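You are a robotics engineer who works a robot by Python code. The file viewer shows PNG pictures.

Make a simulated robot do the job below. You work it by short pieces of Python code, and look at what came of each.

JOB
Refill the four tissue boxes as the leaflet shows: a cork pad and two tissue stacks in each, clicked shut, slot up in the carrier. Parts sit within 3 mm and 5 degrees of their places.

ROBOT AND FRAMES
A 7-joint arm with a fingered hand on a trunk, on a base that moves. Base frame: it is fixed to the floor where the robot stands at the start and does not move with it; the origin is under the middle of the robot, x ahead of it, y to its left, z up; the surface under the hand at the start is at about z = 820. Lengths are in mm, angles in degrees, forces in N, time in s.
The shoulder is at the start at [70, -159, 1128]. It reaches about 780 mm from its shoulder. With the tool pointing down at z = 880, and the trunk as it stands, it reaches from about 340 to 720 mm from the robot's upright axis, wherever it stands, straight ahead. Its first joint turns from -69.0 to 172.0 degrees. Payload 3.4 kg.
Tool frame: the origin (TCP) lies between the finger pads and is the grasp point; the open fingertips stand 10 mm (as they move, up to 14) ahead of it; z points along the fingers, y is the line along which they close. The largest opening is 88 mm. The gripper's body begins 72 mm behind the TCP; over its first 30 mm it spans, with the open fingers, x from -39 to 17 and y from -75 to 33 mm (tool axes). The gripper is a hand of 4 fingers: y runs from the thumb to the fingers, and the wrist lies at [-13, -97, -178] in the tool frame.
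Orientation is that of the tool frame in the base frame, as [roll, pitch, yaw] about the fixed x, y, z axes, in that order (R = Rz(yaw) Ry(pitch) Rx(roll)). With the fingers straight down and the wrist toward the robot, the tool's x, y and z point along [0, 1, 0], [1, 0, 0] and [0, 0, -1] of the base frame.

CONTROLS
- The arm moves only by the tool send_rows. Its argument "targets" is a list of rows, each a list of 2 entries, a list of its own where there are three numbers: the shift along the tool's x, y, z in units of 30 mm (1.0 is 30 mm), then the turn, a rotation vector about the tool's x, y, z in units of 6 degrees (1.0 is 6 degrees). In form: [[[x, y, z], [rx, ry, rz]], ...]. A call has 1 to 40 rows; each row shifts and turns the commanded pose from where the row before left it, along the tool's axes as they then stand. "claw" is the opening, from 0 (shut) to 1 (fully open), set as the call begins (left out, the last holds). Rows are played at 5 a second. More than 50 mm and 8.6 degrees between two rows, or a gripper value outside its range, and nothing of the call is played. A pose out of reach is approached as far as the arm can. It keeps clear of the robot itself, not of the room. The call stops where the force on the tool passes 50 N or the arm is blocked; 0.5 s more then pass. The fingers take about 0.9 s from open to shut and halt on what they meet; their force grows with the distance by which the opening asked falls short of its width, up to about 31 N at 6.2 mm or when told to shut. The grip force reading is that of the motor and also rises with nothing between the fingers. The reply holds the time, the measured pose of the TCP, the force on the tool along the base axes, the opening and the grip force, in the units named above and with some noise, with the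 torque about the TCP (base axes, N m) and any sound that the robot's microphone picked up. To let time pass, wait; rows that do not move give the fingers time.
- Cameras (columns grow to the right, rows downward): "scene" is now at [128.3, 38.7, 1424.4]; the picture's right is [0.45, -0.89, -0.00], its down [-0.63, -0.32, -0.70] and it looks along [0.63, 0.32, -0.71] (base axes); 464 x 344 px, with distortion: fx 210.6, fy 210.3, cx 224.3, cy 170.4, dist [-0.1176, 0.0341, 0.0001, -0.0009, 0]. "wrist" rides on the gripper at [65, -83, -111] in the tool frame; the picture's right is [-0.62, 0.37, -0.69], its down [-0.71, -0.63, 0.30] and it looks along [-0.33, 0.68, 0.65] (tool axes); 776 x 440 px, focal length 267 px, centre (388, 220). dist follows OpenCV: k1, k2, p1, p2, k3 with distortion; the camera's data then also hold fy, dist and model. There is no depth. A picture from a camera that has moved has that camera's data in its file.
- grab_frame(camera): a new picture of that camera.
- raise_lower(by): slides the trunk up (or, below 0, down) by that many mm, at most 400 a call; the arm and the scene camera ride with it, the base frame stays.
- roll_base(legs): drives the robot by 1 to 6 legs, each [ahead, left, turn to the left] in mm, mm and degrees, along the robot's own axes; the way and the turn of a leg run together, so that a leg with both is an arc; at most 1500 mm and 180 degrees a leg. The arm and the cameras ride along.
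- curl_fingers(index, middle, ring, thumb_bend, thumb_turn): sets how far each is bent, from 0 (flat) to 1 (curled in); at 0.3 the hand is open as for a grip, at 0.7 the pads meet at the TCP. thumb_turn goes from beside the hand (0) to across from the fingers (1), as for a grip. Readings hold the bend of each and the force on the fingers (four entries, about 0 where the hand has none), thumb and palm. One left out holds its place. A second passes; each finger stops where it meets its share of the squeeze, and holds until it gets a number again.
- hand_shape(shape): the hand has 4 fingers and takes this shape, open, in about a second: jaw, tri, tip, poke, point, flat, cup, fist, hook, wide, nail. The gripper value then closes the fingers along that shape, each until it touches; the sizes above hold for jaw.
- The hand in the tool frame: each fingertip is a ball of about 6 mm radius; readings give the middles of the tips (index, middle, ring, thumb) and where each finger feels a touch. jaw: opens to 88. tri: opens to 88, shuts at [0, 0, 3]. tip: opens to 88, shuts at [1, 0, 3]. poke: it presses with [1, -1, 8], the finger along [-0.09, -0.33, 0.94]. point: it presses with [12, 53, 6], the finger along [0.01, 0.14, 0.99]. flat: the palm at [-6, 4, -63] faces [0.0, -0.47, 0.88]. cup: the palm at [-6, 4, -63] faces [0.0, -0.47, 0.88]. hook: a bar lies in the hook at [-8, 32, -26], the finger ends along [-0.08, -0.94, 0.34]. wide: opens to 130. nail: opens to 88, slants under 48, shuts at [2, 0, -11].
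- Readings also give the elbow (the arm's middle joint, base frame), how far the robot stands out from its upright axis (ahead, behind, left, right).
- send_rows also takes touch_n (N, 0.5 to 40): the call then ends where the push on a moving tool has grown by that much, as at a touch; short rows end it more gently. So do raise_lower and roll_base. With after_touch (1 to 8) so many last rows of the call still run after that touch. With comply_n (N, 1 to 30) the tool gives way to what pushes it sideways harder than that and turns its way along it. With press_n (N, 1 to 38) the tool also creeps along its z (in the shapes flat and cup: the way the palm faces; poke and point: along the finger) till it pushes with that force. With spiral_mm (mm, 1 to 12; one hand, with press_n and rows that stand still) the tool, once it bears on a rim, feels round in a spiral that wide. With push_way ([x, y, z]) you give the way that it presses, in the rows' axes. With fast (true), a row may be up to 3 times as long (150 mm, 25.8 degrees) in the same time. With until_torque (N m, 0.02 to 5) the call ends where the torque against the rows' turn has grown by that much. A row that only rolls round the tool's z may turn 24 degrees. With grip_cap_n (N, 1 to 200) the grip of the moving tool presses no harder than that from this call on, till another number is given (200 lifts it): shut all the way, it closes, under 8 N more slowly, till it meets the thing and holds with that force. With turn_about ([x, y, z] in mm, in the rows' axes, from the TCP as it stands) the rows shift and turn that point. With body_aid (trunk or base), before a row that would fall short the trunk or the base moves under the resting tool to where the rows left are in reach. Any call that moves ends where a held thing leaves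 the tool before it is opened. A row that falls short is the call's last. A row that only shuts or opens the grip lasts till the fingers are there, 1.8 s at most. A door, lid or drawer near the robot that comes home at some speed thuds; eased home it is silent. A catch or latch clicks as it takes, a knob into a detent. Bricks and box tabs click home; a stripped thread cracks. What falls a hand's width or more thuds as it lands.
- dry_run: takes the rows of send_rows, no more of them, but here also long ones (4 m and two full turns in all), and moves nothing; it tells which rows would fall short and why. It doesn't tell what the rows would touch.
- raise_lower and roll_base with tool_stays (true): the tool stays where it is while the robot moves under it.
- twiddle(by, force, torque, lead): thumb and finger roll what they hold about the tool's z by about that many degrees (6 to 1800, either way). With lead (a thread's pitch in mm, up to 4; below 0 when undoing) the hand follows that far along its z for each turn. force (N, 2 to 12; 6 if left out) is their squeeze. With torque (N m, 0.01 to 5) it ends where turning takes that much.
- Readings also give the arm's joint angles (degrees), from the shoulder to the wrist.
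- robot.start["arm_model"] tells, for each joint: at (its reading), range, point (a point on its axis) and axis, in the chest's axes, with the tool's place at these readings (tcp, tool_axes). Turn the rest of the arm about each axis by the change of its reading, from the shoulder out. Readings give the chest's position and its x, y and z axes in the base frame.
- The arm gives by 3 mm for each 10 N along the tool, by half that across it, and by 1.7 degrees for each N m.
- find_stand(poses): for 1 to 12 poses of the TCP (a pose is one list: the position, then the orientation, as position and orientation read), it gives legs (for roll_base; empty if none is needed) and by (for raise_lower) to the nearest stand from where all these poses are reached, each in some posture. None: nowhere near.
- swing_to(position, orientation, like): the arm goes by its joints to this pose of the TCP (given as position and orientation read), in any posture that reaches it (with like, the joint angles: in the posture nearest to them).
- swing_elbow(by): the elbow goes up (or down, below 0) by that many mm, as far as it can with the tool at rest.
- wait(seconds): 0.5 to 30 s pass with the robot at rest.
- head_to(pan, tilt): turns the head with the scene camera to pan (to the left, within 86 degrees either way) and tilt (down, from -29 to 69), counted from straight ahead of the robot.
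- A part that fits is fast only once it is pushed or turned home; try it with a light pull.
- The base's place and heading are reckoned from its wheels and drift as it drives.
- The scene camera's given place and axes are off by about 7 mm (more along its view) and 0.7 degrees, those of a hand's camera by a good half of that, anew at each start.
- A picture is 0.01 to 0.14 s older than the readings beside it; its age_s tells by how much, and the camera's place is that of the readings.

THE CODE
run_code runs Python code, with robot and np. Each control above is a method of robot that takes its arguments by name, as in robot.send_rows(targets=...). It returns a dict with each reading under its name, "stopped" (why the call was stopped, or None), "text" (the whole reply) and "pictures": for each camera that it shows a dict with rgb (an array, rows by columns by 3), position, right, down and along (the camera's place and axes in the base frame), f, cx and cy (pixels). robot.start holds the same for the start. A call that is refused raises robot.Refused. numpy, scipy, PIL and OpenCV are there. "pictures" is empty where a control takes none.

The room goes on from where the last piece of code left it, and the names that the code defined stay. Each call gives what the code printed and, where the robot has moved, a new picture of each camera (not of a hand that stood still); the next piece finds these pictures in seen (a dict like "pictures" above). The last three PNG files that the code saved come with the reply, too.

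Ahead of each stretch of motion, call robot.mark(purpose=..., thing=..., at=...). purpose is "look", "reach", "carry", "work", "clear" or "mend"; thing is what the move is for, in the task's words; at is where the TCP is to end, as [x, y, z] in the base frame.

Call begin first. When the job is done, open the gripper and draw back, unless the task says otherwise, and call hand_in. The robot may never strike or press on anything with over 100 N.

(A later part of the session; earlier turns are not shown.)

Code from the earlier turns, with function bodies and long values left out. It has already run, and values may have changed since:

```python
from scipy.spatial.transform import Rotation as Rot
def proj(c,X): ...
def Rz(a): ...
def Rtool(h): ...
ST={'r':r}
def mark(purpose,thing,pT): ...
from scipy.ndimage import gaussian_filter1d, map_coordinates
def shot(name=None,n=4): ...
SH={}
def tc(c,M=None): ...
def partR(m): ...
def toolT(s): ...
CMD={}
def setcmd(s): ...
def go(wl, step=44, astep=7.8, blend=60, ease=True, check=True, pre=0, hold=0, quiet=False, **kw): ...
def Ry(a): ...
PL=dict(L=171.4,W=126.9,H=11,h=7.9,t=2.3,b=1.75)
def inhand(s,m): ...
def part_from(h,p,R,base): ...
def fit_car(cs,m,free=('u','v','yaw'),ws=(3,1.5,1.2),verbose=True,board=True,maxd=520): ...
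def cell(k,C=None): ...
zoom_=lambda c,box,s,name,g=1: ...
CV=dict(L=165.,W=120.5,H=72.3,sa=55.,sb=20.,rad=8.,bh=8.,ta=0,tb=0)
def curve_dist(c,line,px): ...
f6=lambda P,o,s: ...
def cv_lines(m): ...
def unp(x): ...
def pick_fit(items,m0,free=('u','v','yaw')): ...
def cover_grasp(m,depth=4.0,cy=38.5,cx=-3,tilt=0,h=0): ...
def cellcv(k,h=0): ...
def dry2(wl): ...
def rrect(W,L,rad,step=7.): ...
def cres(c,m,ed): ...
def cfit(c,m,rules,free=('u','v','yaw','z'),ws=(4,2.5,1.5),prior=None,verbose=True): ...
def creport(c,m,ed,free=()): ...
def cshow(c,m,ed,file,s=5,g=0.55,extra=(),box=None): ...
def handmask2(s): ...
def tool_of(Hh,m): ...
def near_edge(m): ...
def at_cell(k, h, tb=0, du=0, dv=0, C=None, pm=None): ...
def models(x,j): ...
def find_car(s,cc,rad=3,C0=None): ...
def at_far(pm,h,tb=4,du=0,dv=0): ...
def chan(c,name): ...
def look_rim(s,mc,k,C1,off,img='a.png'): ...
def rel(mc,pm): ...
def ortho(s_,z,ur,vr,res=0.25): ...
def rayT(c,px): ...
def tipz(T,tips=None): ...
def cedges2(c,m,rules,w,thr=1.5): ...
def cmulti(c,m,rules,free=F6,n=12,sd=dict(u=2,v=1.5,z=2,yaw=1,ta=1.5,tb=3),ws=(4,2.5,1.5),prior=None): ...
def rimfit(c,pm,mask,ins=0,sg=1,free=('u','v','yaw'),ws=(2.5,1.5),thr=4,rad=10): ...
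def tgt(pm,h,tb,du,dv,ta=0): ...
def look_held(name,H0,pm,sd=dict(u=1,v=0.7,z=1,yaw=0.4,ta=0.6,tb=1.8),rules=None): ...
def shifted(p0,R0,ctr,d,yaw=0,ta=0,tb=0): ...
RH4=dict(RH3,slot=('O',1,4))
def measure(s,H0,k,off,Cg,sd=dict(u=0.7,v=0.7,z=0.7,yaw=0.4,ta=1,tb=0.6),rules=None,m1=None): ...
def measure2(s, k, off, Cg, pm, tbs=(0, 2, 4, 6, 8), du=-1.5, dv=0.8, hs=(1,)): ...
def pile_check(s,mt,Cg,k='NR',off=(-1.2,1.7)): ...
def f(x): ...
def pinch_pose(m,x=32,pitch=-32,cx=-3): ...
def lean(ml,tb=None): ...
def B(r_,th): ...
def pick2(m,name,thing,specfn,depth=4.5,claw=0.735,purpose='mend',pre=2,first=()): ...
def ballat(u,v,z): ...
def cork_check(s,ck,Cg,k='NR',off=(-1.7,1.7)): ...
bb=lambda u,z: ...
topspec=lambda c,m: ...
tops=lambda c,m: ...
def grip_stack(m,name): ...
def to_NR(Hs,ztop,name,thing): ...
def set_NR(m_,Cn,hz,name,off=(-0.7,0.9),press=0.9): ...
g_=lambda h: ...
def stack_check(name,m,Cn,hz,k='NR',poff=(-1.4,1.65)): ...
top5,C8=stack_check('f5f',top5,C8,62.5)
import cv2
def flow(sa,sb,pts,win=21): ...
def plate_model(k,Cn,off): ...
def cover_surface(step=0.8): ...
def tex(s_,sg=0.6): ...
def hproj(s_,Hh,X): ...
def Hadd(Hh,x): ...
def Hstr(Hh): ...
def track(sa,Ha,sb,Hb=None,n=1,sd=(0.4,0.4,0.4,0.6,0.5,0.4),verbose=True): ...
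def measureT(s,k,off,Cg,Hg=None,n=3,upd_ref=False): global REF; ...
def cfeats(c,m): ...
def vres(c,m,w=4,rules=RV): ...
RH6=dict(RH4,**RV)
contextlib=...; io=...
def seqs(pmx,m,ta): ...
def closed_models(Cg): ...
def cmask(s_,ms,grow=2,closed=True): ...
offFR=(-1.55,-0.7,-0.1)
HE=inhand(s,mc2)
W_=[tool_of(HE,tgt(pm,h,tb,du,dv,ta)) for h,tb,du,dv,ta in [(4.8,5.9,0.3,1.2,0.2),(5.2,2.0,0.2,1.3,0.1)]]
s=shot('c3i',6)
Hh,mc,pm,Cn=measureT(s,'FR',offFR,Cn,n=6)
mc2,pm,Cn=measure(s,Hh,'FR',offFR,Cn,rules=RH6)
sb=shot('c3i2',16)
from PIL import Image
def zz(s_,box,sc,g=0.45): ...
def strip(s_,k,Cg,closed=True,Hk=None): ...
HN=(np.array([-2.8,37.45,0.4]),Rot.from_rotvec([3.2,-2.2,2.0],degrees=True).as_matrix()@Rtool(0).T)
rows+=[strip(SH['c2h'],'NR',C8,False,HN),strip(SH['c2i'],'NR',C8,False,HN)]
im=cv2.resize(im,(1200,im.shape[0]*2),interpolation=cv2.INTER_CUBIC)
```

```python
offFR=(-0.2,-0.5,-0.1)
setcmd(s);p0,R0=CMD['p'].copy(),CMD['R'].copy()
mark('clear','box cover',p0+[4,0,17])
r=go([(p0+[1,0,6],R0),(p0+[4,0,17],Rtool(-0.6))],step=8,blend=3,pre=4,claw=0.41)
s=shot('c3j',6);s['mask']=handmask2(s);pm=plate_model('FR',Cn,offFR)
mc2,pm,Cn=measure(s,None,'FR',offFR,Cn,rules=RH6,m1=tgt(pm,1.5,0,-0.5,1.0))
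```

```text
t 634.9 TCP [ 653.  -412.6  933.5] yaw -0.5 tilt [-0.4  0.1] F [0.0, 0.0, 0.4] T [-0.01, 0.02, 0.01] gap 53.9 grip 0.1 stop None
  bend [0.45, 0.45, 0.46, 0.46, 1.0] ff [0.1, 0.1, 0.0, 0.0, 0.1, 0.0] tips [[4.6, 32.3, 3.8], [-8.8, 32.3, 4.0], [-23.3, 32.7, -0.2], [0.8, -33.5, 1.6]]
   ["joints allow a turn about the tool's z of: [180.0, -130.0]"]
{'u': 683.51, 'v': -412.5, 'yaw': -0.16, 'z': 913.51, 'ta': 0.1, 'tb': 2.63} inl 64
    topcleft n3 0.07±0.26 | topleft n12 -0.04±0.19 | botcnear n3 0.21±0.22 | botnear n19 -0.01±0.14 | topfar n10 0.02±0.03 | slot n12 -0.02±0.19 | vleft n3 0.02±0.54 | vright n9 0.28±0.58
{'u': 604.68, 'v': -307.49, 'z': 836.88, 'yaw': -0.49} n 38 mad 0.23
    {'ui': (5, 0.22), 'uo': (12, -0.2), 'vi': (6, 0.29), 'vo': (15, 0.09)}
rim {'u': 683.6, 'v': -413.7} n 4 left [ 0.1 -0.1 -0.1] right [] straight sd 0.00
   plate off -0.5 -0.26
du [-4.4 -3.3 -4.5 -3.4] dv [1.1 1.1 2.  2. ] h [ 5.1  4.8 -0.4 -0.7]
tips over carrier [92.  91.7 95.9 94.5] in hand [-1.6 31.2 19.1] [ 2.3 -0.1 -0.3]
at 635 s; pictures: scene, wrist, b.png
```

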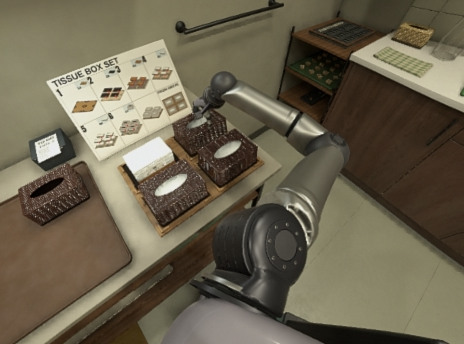

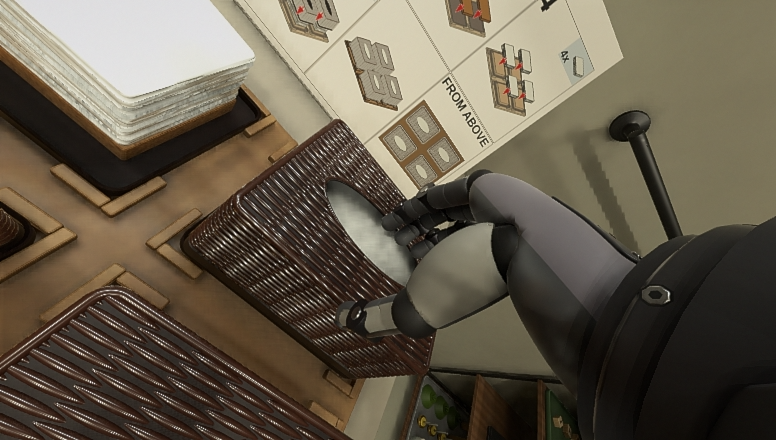

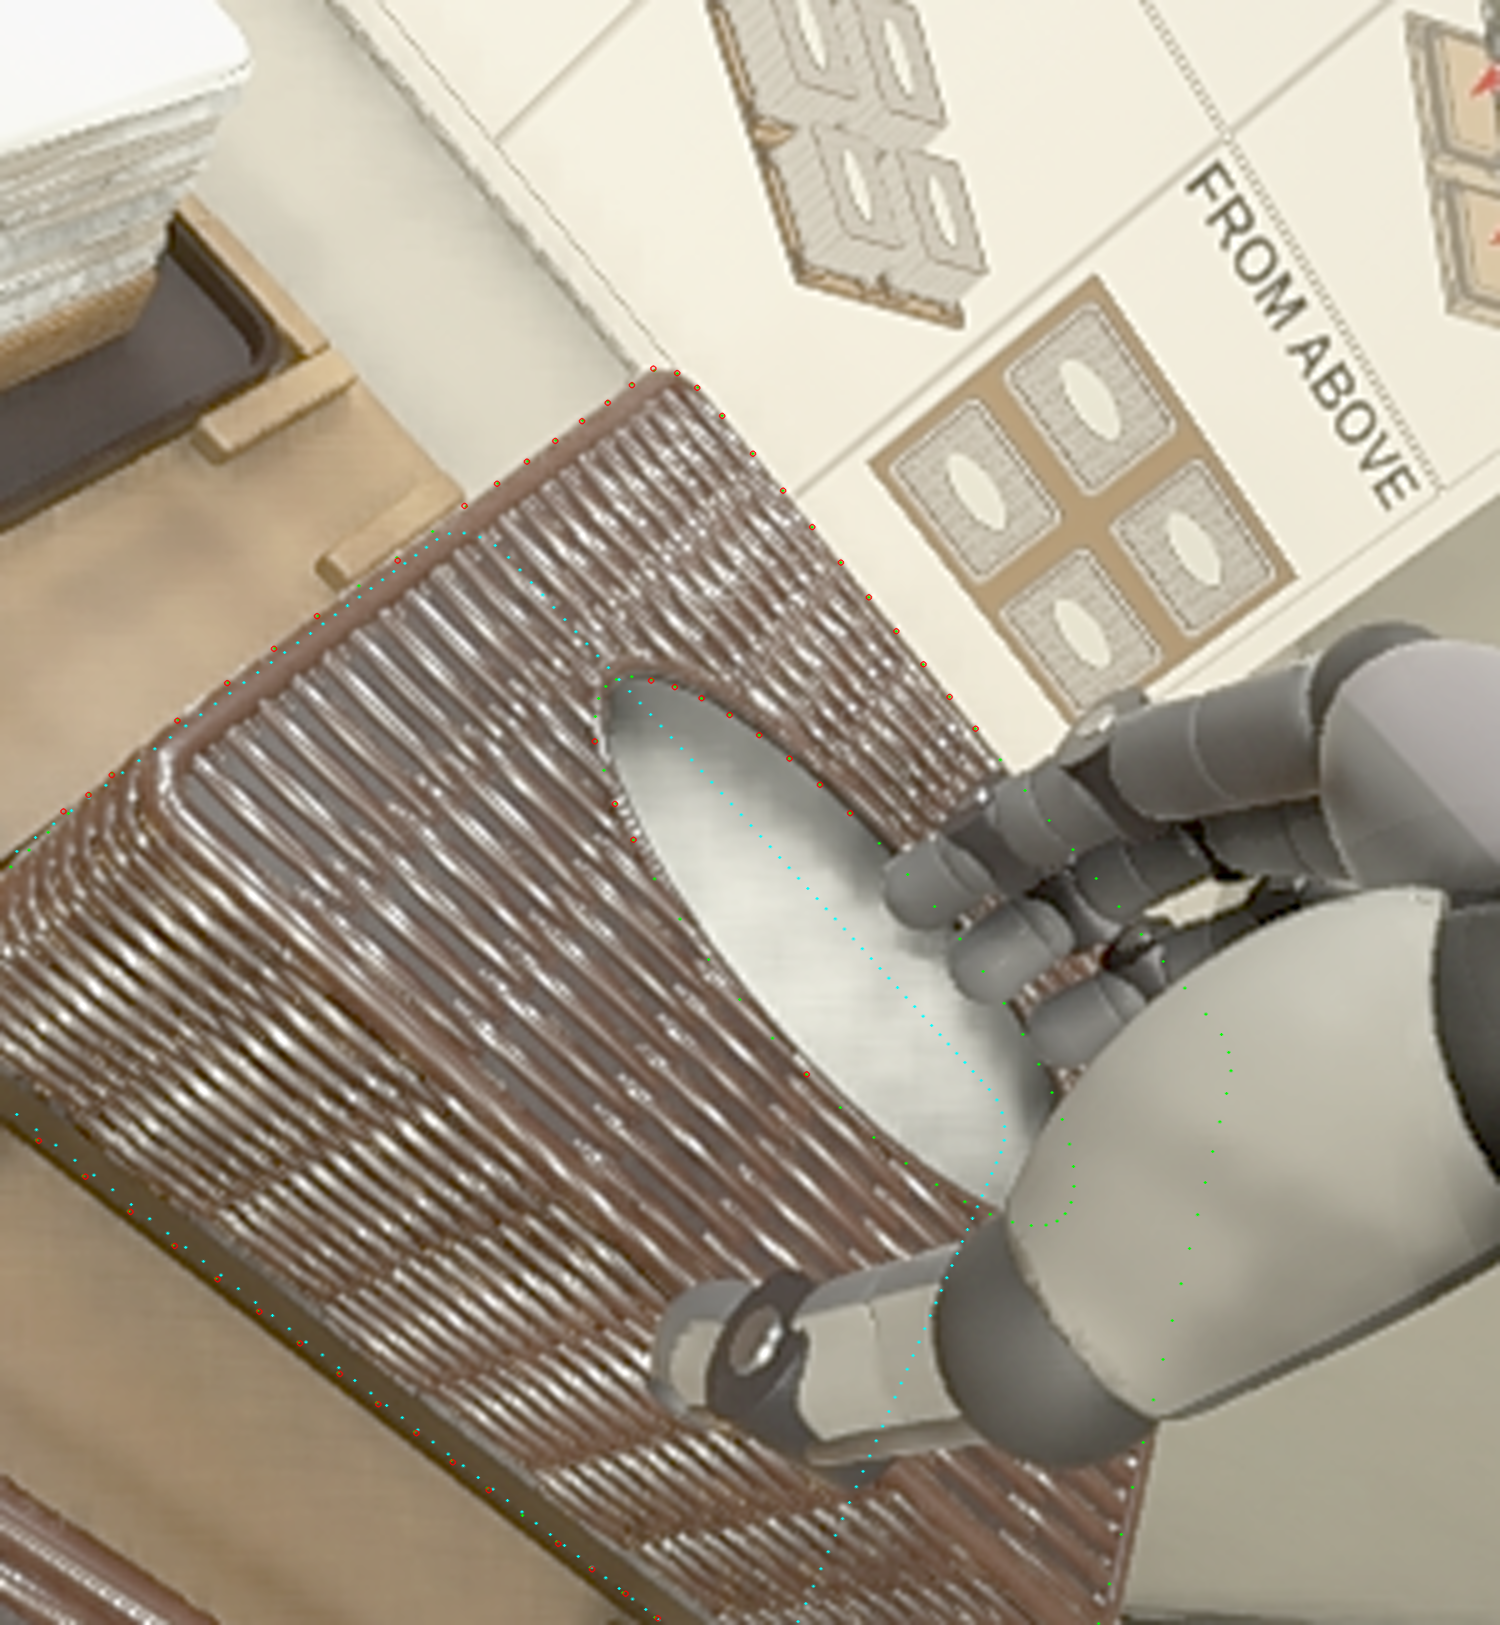

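```python
sb=shot('c3j2',16);sb['mask']=s['mask'];Hj=inhand(s,mc2)
HN2=(np.array([-1.7,31.7,20.2]),Rot.from_rotvec([-0.2,-1,0.1],degrees=True).as_matrix()@Rtool(0).T)
rows=[strip(SH['c3i2'],'FR',Cn,True,HE),strip(sb,'FR',Cn,True,Hj),strip(SH['c2j'],'NR',C8,False,HN2)]
def showstrips(rows,fn):
    im=np.vstack([np.vstack([r_,np.zeros((4,240,3),np.uint8)]) for r_ in rows]);im=cv2.resize(im,(1200,im.shape[0]*2),interpolation=cv2.INTER_CUBIC)
    for uu in range(-72,-48,1): cv2.line(im,((uu+72)*50,0),((uu+72)*50,8),(0,255,0),1);cv2.putText(im,str(uu),((uu+72)*50+2,20),0,0.4,(0,255,0))
    for uu in (-63.45,-61.15): cv2.line(im,(int((uu+72)*50),0),(int((uu+72)*50),im.shape[0]),(255,0,0),1)
    Image.fromarray(im).save(fn)
showstrips(rows,'a.png')
Image.fromarray(np.vstack([np.hstack([zz(sb,(140,190,250,300),7),zz(SH['c2j'],(140,190,250,300),7)]),np.hstack([zz(sb,(280,310,390,420),7),zz(SH['c2j'],(280,310,390,420),7)])])).save('b.png')
```

```text
view slope 0.28 fit near edge u -60.1, over rim 1.6
view slope 0.27 fit near edge u -63.6, over rim -2.9
view slope 0.28 fit near edge u -60.3, over rim -8.2
at 635 s; pictures: a.png, b.png
```

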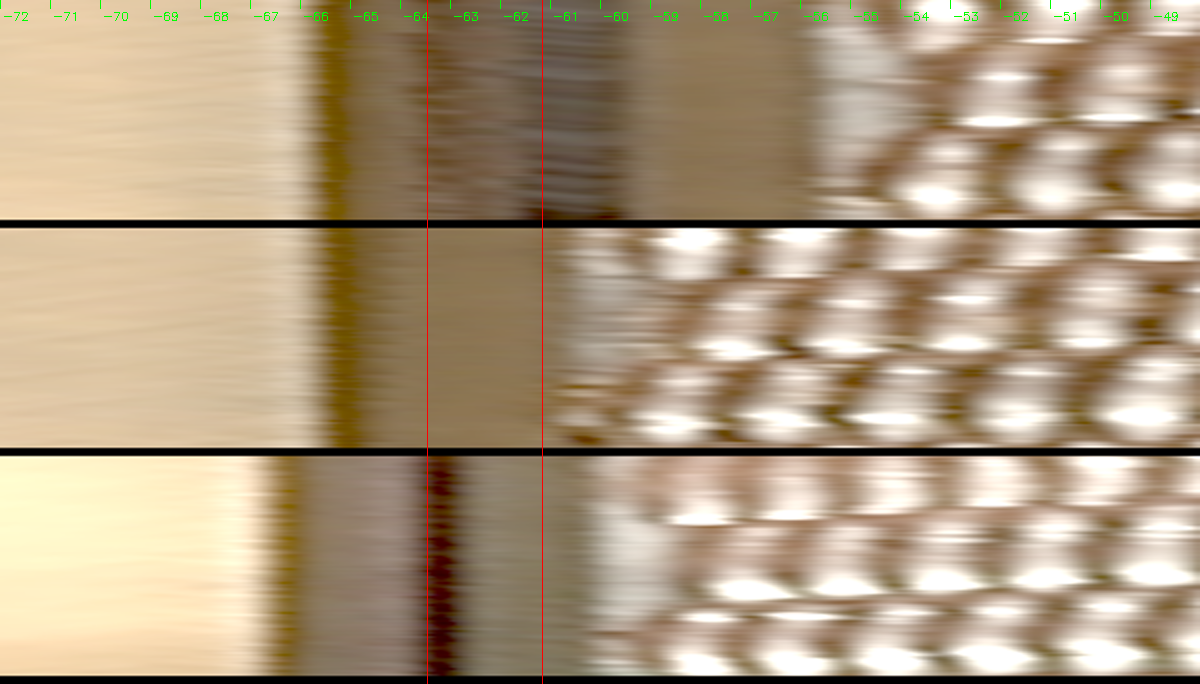

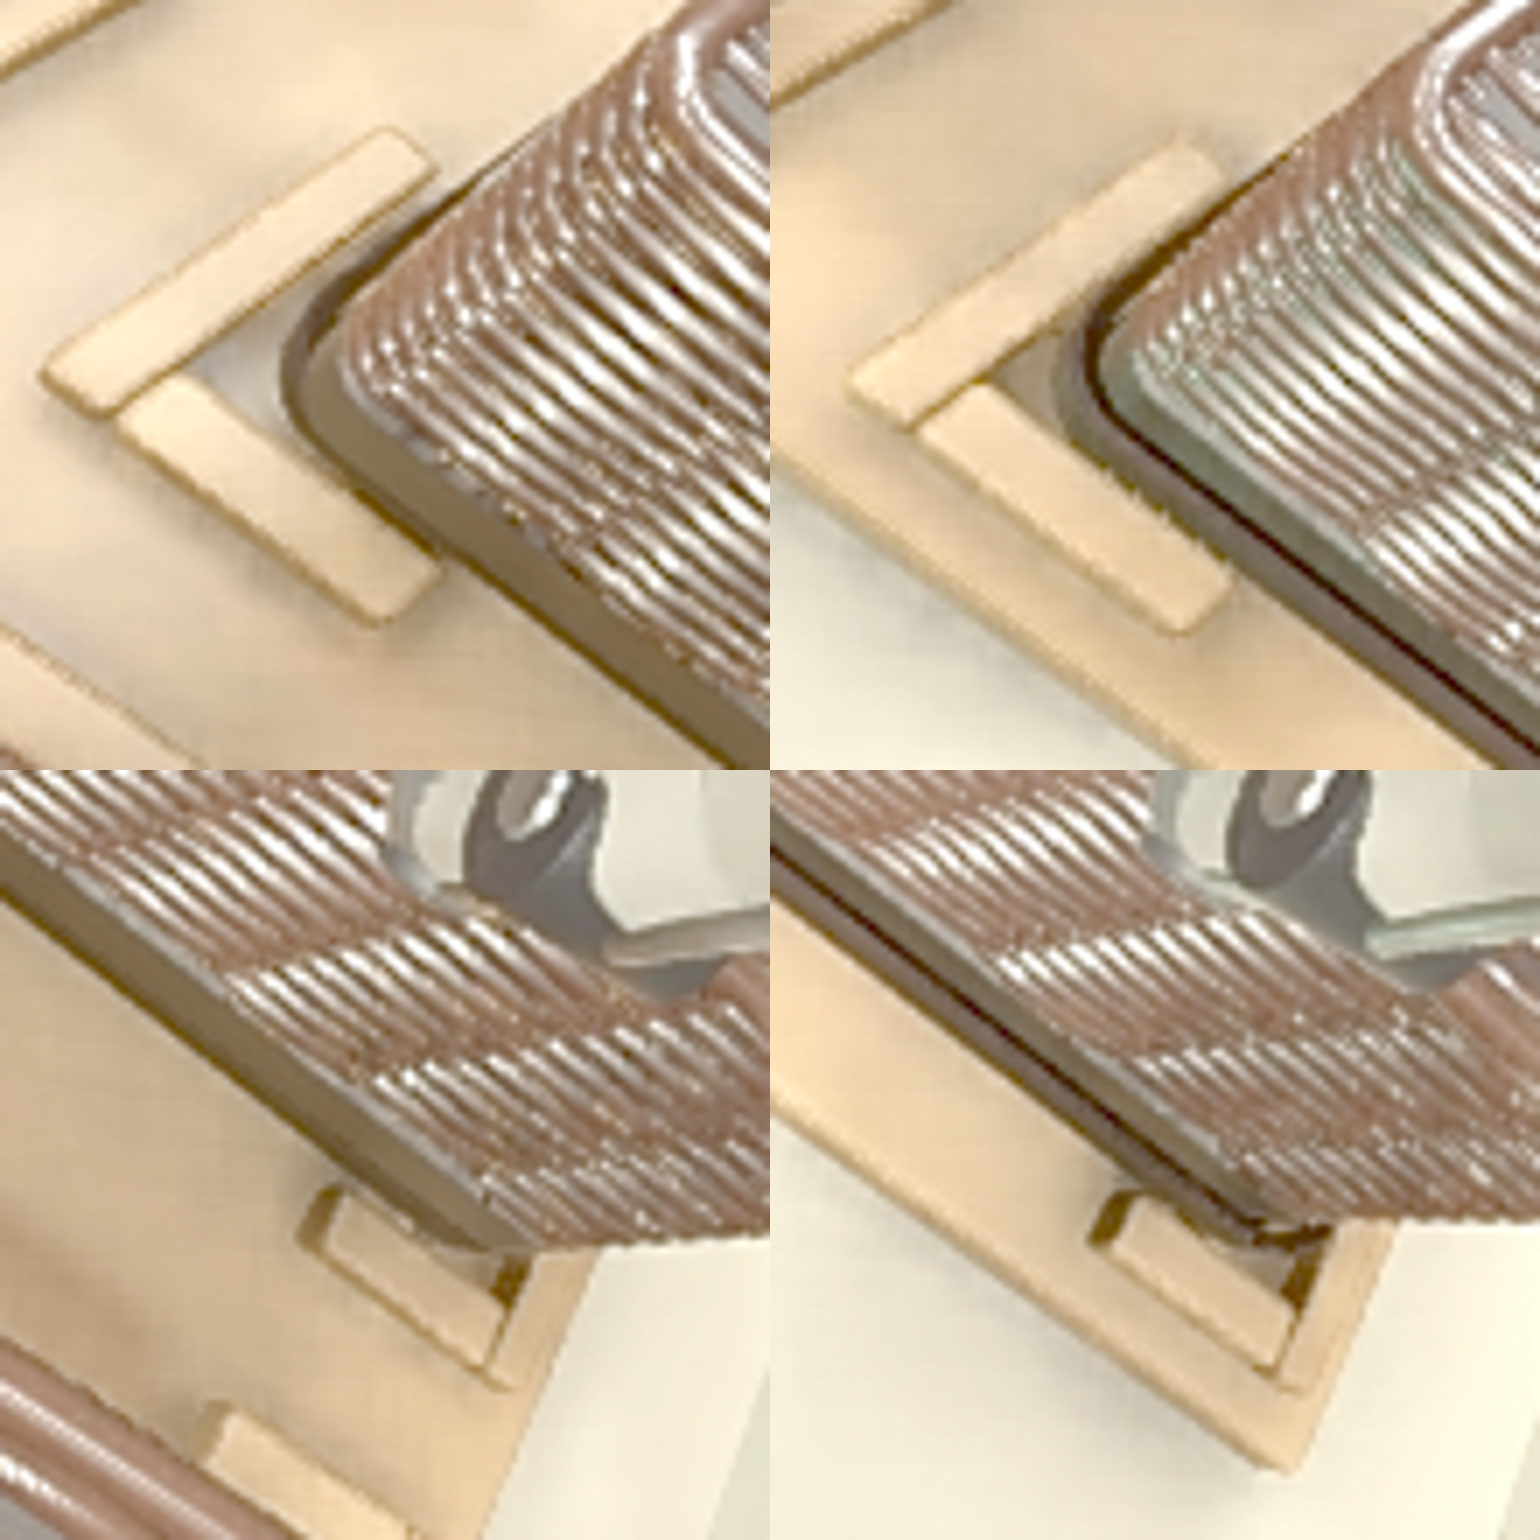

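```python
setcmd(s);p0,R0=CMD['p'].copy(),CMD['R'].copy()
tips=np.array(ST['r']['fingertips']);th=np.array([0.3,-33.3,2.2]);Rn=Ry(-8)@Rtool(-0.4)
def thumb_at(x,z,m=mc2): return (np.array([m['u'],m['v'],m['z']])+partR(m)@np.array([x,0,z])-Rn@th,Rn)
W_=[thumb_at(-68,6),thumb_at(-67,-6.5),thumb_at(-57.2,-6.2),thumb_at(-68,-7.0)]
for w in W_: print(w[0].round(1),(tipz(w)-Cn['z']).round(1),((tips@w[1].T+w[0]-[mc2['u'],mc2['v'],0])[:,0]).round(1))
mark('mend','box cover',W_[2][0])
r=go(W_[:2],step=8,astep=4,blend=2,quiet=True)
r=go(W_[2:3],step=2.2,ease=False,hold=1)
s=shot('c3k',6);s['mask']=handmask2(s)
mk_,pm,Cn=measure(s,None,'FR',offFR,Cn,rules=RH6,m1=tgt(pm,1.5,3.5,-0.5,1.0),sd=dict(u=1,v=0.7,z=1,yaw=0.4,ta=0.6,tb=1.2))
showstrips([strip(s,'FR',Cn,True,inhand(s,mk_))],'a.png')
```

```text
[ 648.5 -412.9  929.4] [93.3 93.1 97.3 86.3] [ -2.4  -2.5  -2.8 -67.9]
[ 649.  -412.8  916.9] [80.7 80.5 84.7 73.8] [ -2.   -2.1  -2.4 -67.5]
[ 658.8 -412.9  916.7] [80.6 80.4 84.6 73.6] [  7.8   7.7   7.4 -57.7]
[ 647.9 -412.8  916.4] [80.3 80.1 84.3 73.3] [ -3.   -3.1  -3.4 -68.5]
t 638.5 TCP [ 657.08 -415.09  917.5 ] yaw -0.4 tilt [ 8.27 -0.06] F [-2.1, -0.5, 0.3] T [0.03, 0.03, 0.01] gap 55.6 grip 0.1 stop None
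  bend [0.45, 0.45, 0.46, 0.45, 0.99] ff [0.0, 0.0, 0.0, 0.0, 1.9, 0.1] tips [[4.6, 32.3, 3.8], [-8.8, 32.3, 4.0], [-23.3, 32.7, -0.2], [-0.3, -33.9, 3.6]]
   ['touch: [-, -, -, [0.2, -29.2, 4.4]]', "joints allow a turn about the tool's z of: [200.0, -170.0]"]
{'u': 685.52, 'v': -412.91, 'yaw': -0.73, 'z': 912.84, 'ta': -0.45, 'tb': 1.58} inl 67
    topcleft n3 -0.08±0.17 | topleft n14 0.09±0.23 | botcnear n2 0.40±0.41 | botnear n20 -0.10±0.04 | topcright n1 0.11±0.00 | topright n2 0.01±0.05 | topfar n8 -0.81±0.41 | slot n14 0.10±0.53 | vleft n6 0.10±0.21 | vright n9 0.33±0.22
{'u': 604.03, 'v': -308.06, 'z': 838.71, 'yaw': -0.57} n 28 mad 0.18
    {'ui': (8, 0.25), 'uo': (5, 0.09), 'vi': (6, 0.11), 'vo': (9, -0.05)}
rim {'u': 684.21, 'v': -414.64} n 9 left [ 0.2  0.1 -0.2 -0.3 -0.3  0.2] right [-1.2  1.4] straight sd 0.00
   plate off 0.93 -0.51
du [0.4 0.3 0.4 0.2] dv [1.2 1.2 1.1 1.1] h [ 0.7  1.9 -2.6 -1.4]
tips over carrier [80.  79.8 84.  70.7] in hand [ 0.5 27.6  9.1] [ 9.8 -0.6  0.2]
view slope 0.38 fit near edge u -59.1, over rim -6.8
at 638 s; pictures: scene, wrist, b.png, a.png
```

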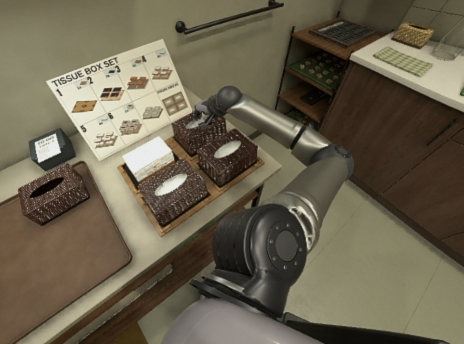

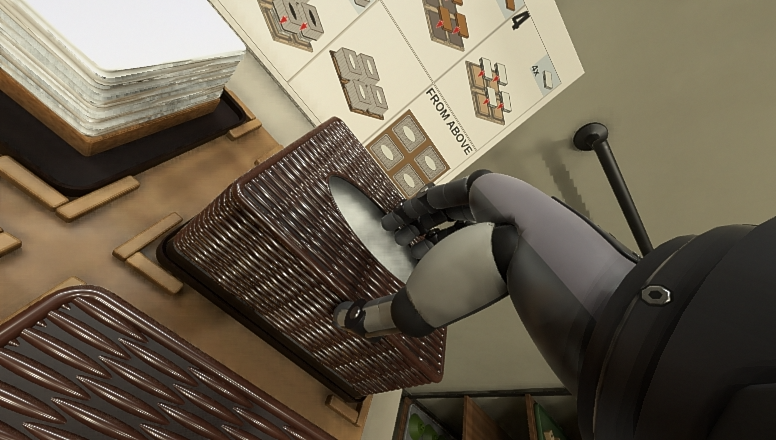

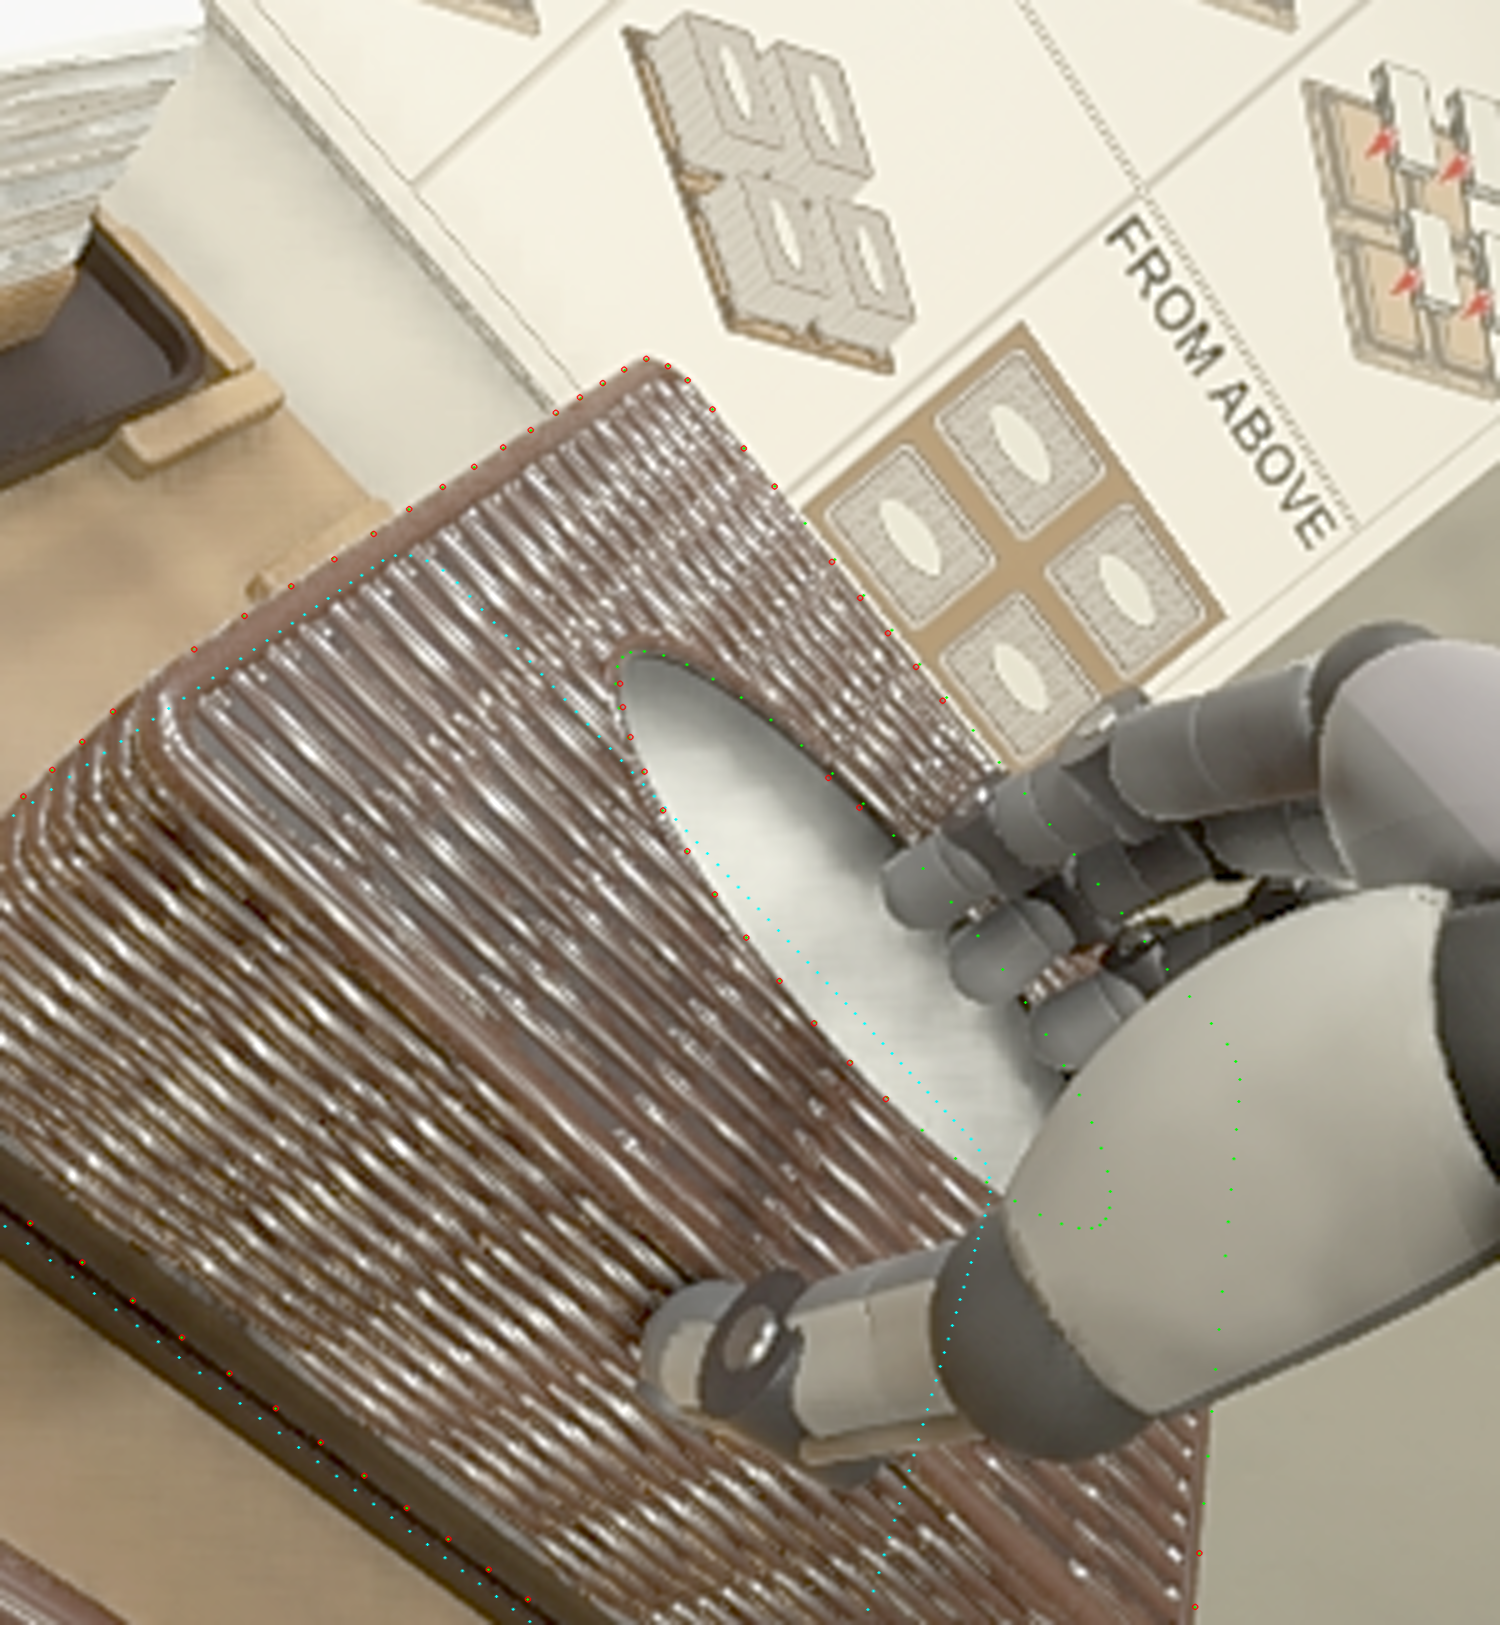

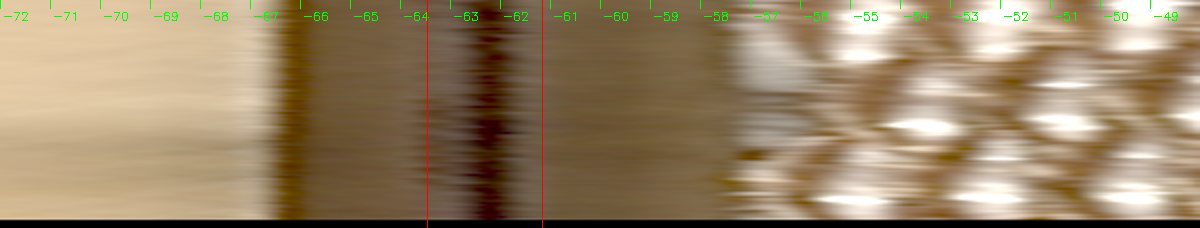

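```python
setcmd(s);p0,R0=CMD['p'].copy(),CMD['R'].copy()
u,v,y=cell('FR',Cn)
mark('work','box cover',[u,v+2,919])
r=go([(p0+[-5,0,0.5],R0),(p0+[-5,0,9],R0),(p0+[0,1,17],Rtool(-0.6))],step=6,astep=4,blend=2)
s=shot('c3l',6);s['mask']=handmask2(s)
mc2,pm,Cn=measure(s,None,'FR',offFR,Cn,rules=RH6,m1=tgt(pm,0.5,0,0,1.0))
showstrips([strip(s,'FR',Cn,True,inhand(s,mc2))],'a.png')
```

```text
t 640.2 TCP [ 658.29 -413.35  934.6 ] yaw -0.7 tilt [ 0.1 -0. ] F [0.4, -0.4, 0.3] T [-0.01, 0.01, -0.04] gap 54.1 grip 0.2 stop None
  bend [0.45, 0.45, 0.46, 0.46, 0.99] ff [0.0, 0.0, 0.0, 0.0, 0.0, 0.0] tips [[4.6, 32.3, 3.8], [-8.8, 32.3, 4.0], [-23.3, 32.7, -0.2], [0.0, -32.6, 2.7]]
   ["joints allow a turn about the tool's z of: [180.0, -120.0]"]
{'u': 682.25, 'v': -413.32, 'yaw': -0.62, 'z': 911.81, 'ta': -0.34, 'tb': -1.86} inl 62
    topcleft n3 0.12±0.13 | topleft n11 0.04±0.09 | botcnear n1 0.27±0.00 | botnear n20 -0.02±0.05 | topfar n9 0.01±0.11 | slot n17 0.06±0.31 | vleft n1 -0.10±0.00 | vright n6 0.11±0.53
{'u': 604.73, 'v': -308.14, 'z': 837.72, 'yaw': -0.5} n 39 mad 0.26
    {'ui': (8, 0.12), 'uo': (11, -0.18), 'vi': (6, 0.27), 'vo': (14, 0.0)}
rim {'u': 685.39, 'v': -414.21} n 13 left [ 0.  -0.2  1.3  0.4 -0.1 -0.4] right [ 0.5  0.5 -0.1 -0.3 -0.2 -0.3] straight sd 0.00
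   plate off 1.27 -0.1
du [0.9 0.8 0.8 0.7] dv [0.8 0.8 0.8 0.8] h [-2.7 -1.9  1.1  2. ]
tips over carrier [93.3 93.1 97.2 94.3] in hand [-0.9 23.3 23. ] [-1.7 -0.6  0.1]
view slope 0.24 fit near edge u -58.6, over rim -10.4
at 640 s; pictures: scene, wrist, b.png, a.png
```

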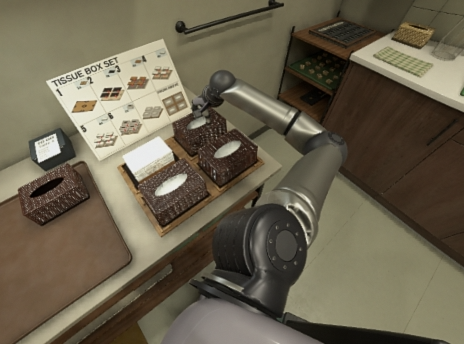

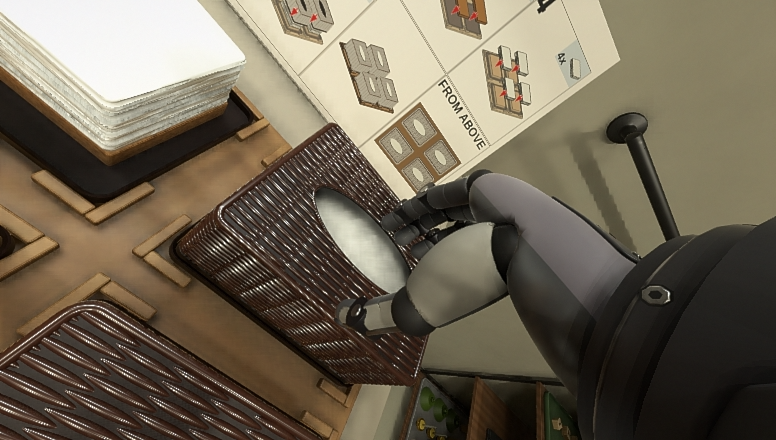

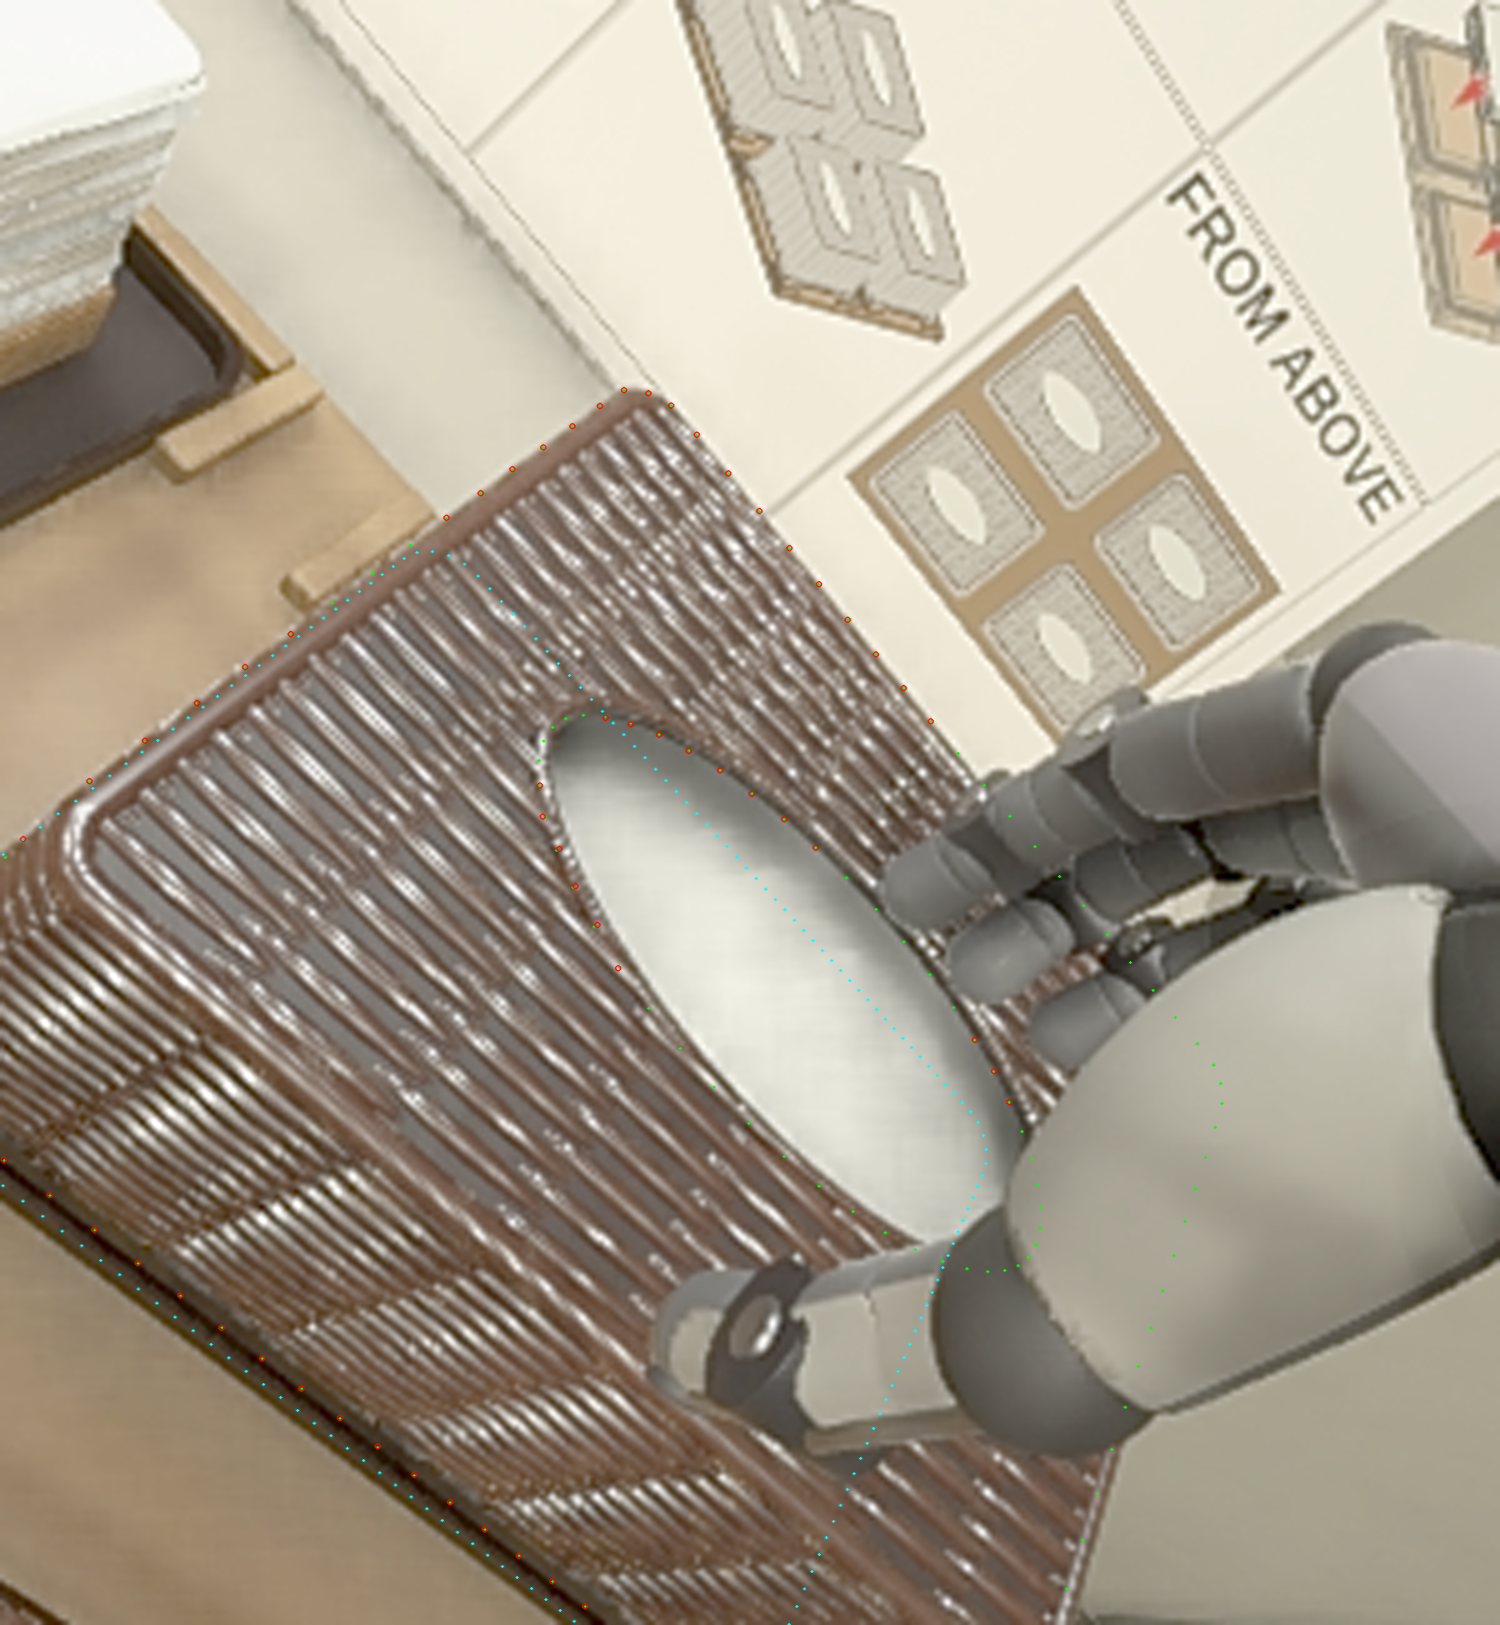

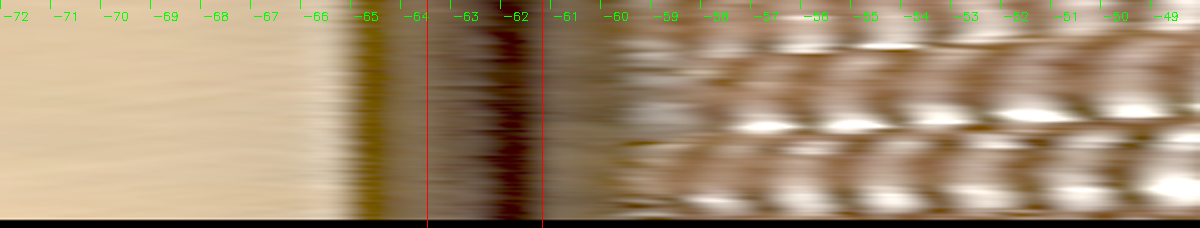

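```python
setcmd(s);u,v,y=cell('FR',Cn);ctr=np.array([u-0.5,v+3,Cn['z']+74.7]);Rp=Ry(-0.7)@Rtool(y)
r=go([(ctr+[0,0,18],Rp)],step=14,claw=0.6,grip_cap_n=200,quiet=True)
r=go([(ctr+[0,0,0],Rp)],step=2.5,ease=False,touch_n=7)
s=shot('c3m',8);s['mask']=handmask2(s)
mN,pm,Cn=measure(s,None,'FR',offFR,Cn,rules=RH4,m1=tgt(pm,-1,0,0.3,0.5))
zoom_(s,(90,200,440,440),4,'b.png',0.5)
```

```text
t 643.5 TCP [ 685.52 -412.13  919.4 ] yaw -0.6 tilt [ 1.   -0.41] F [-0.7, 0.1, 1.8] T [-0.02, -0.07, -0.02] gap 77.7 grip 0.1 stop stopped in row 8: the force on the tool changed by as much as was asked; the commanded pose now lies on the row's line, as far along as the tool got
  bend [0.34, 0.35, 0.34, 0.35, 0.98] ff [0.0, 1.9, 0.1, 0.0, 0.7, 0.0] tips [[5.2, 44.0, 3.4], [-8.1, 45.0, 2.1], [-22.5, 46.2, 0.4], [-0.1, -45.5, 1.5]]
   ['touch: [-, [-7.2, 46.3, 10.7], -, [-0.3, -46.1, 8.1]]', "joints allow a turn about the tool's z of: [160.0, -100.0]", 'heard: snap', "stopped in row 8: the force on the tool changed by as much as was asked; the commanded pose now lies on the row's line, as far along as the tool got"]
{'u': 685.22, 'v': -413.0, 'yaw': -0.37, 'z': 909.38, 'ta': 1.01, 'tb': 0.31} inl 57
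    topcleft n3 -0.67±0.43 | topleft n11 0.08±0.09 | botcnear n3 -0.63±0.57 | botnear n20 -0.00±0.05 | topcright n1 0.04±0.00 | topfar n8 0.04±0.15 | slot n20 0.17±0.34
{'u': 605.76, 'v': -308.04, 'z': 836.04, 'yaw': -0.35} n 29 mad 0.14
    {'ui': (7, -0.39), 'uo': (4, 0.13), 'vi': (6, 0.19), 'vo': (12, 0.09)}
rim {'u': 684.52, 'v': -414.82} n 30 left [-0.2 -0.1 -0.   0.  -0.1 -0.1  0.2  0.7] right [ 1.3 -0.1  1.1] straight sd 0.04
   plate off -0.92 -1.02
du [-0.5 -0.3 -0.5 -0.3] dv [2.5 2.6 2.7 2.7] h [ 0.5 -2.1 -0.2 -2.8]
tips over carrier [79.4 80.8 82.6 80. ] in hand [-2.6 -0.   8.8] [ 1.2  1.2 -0.1]
at 644 s; pictures: scene, wrist, b.png
```

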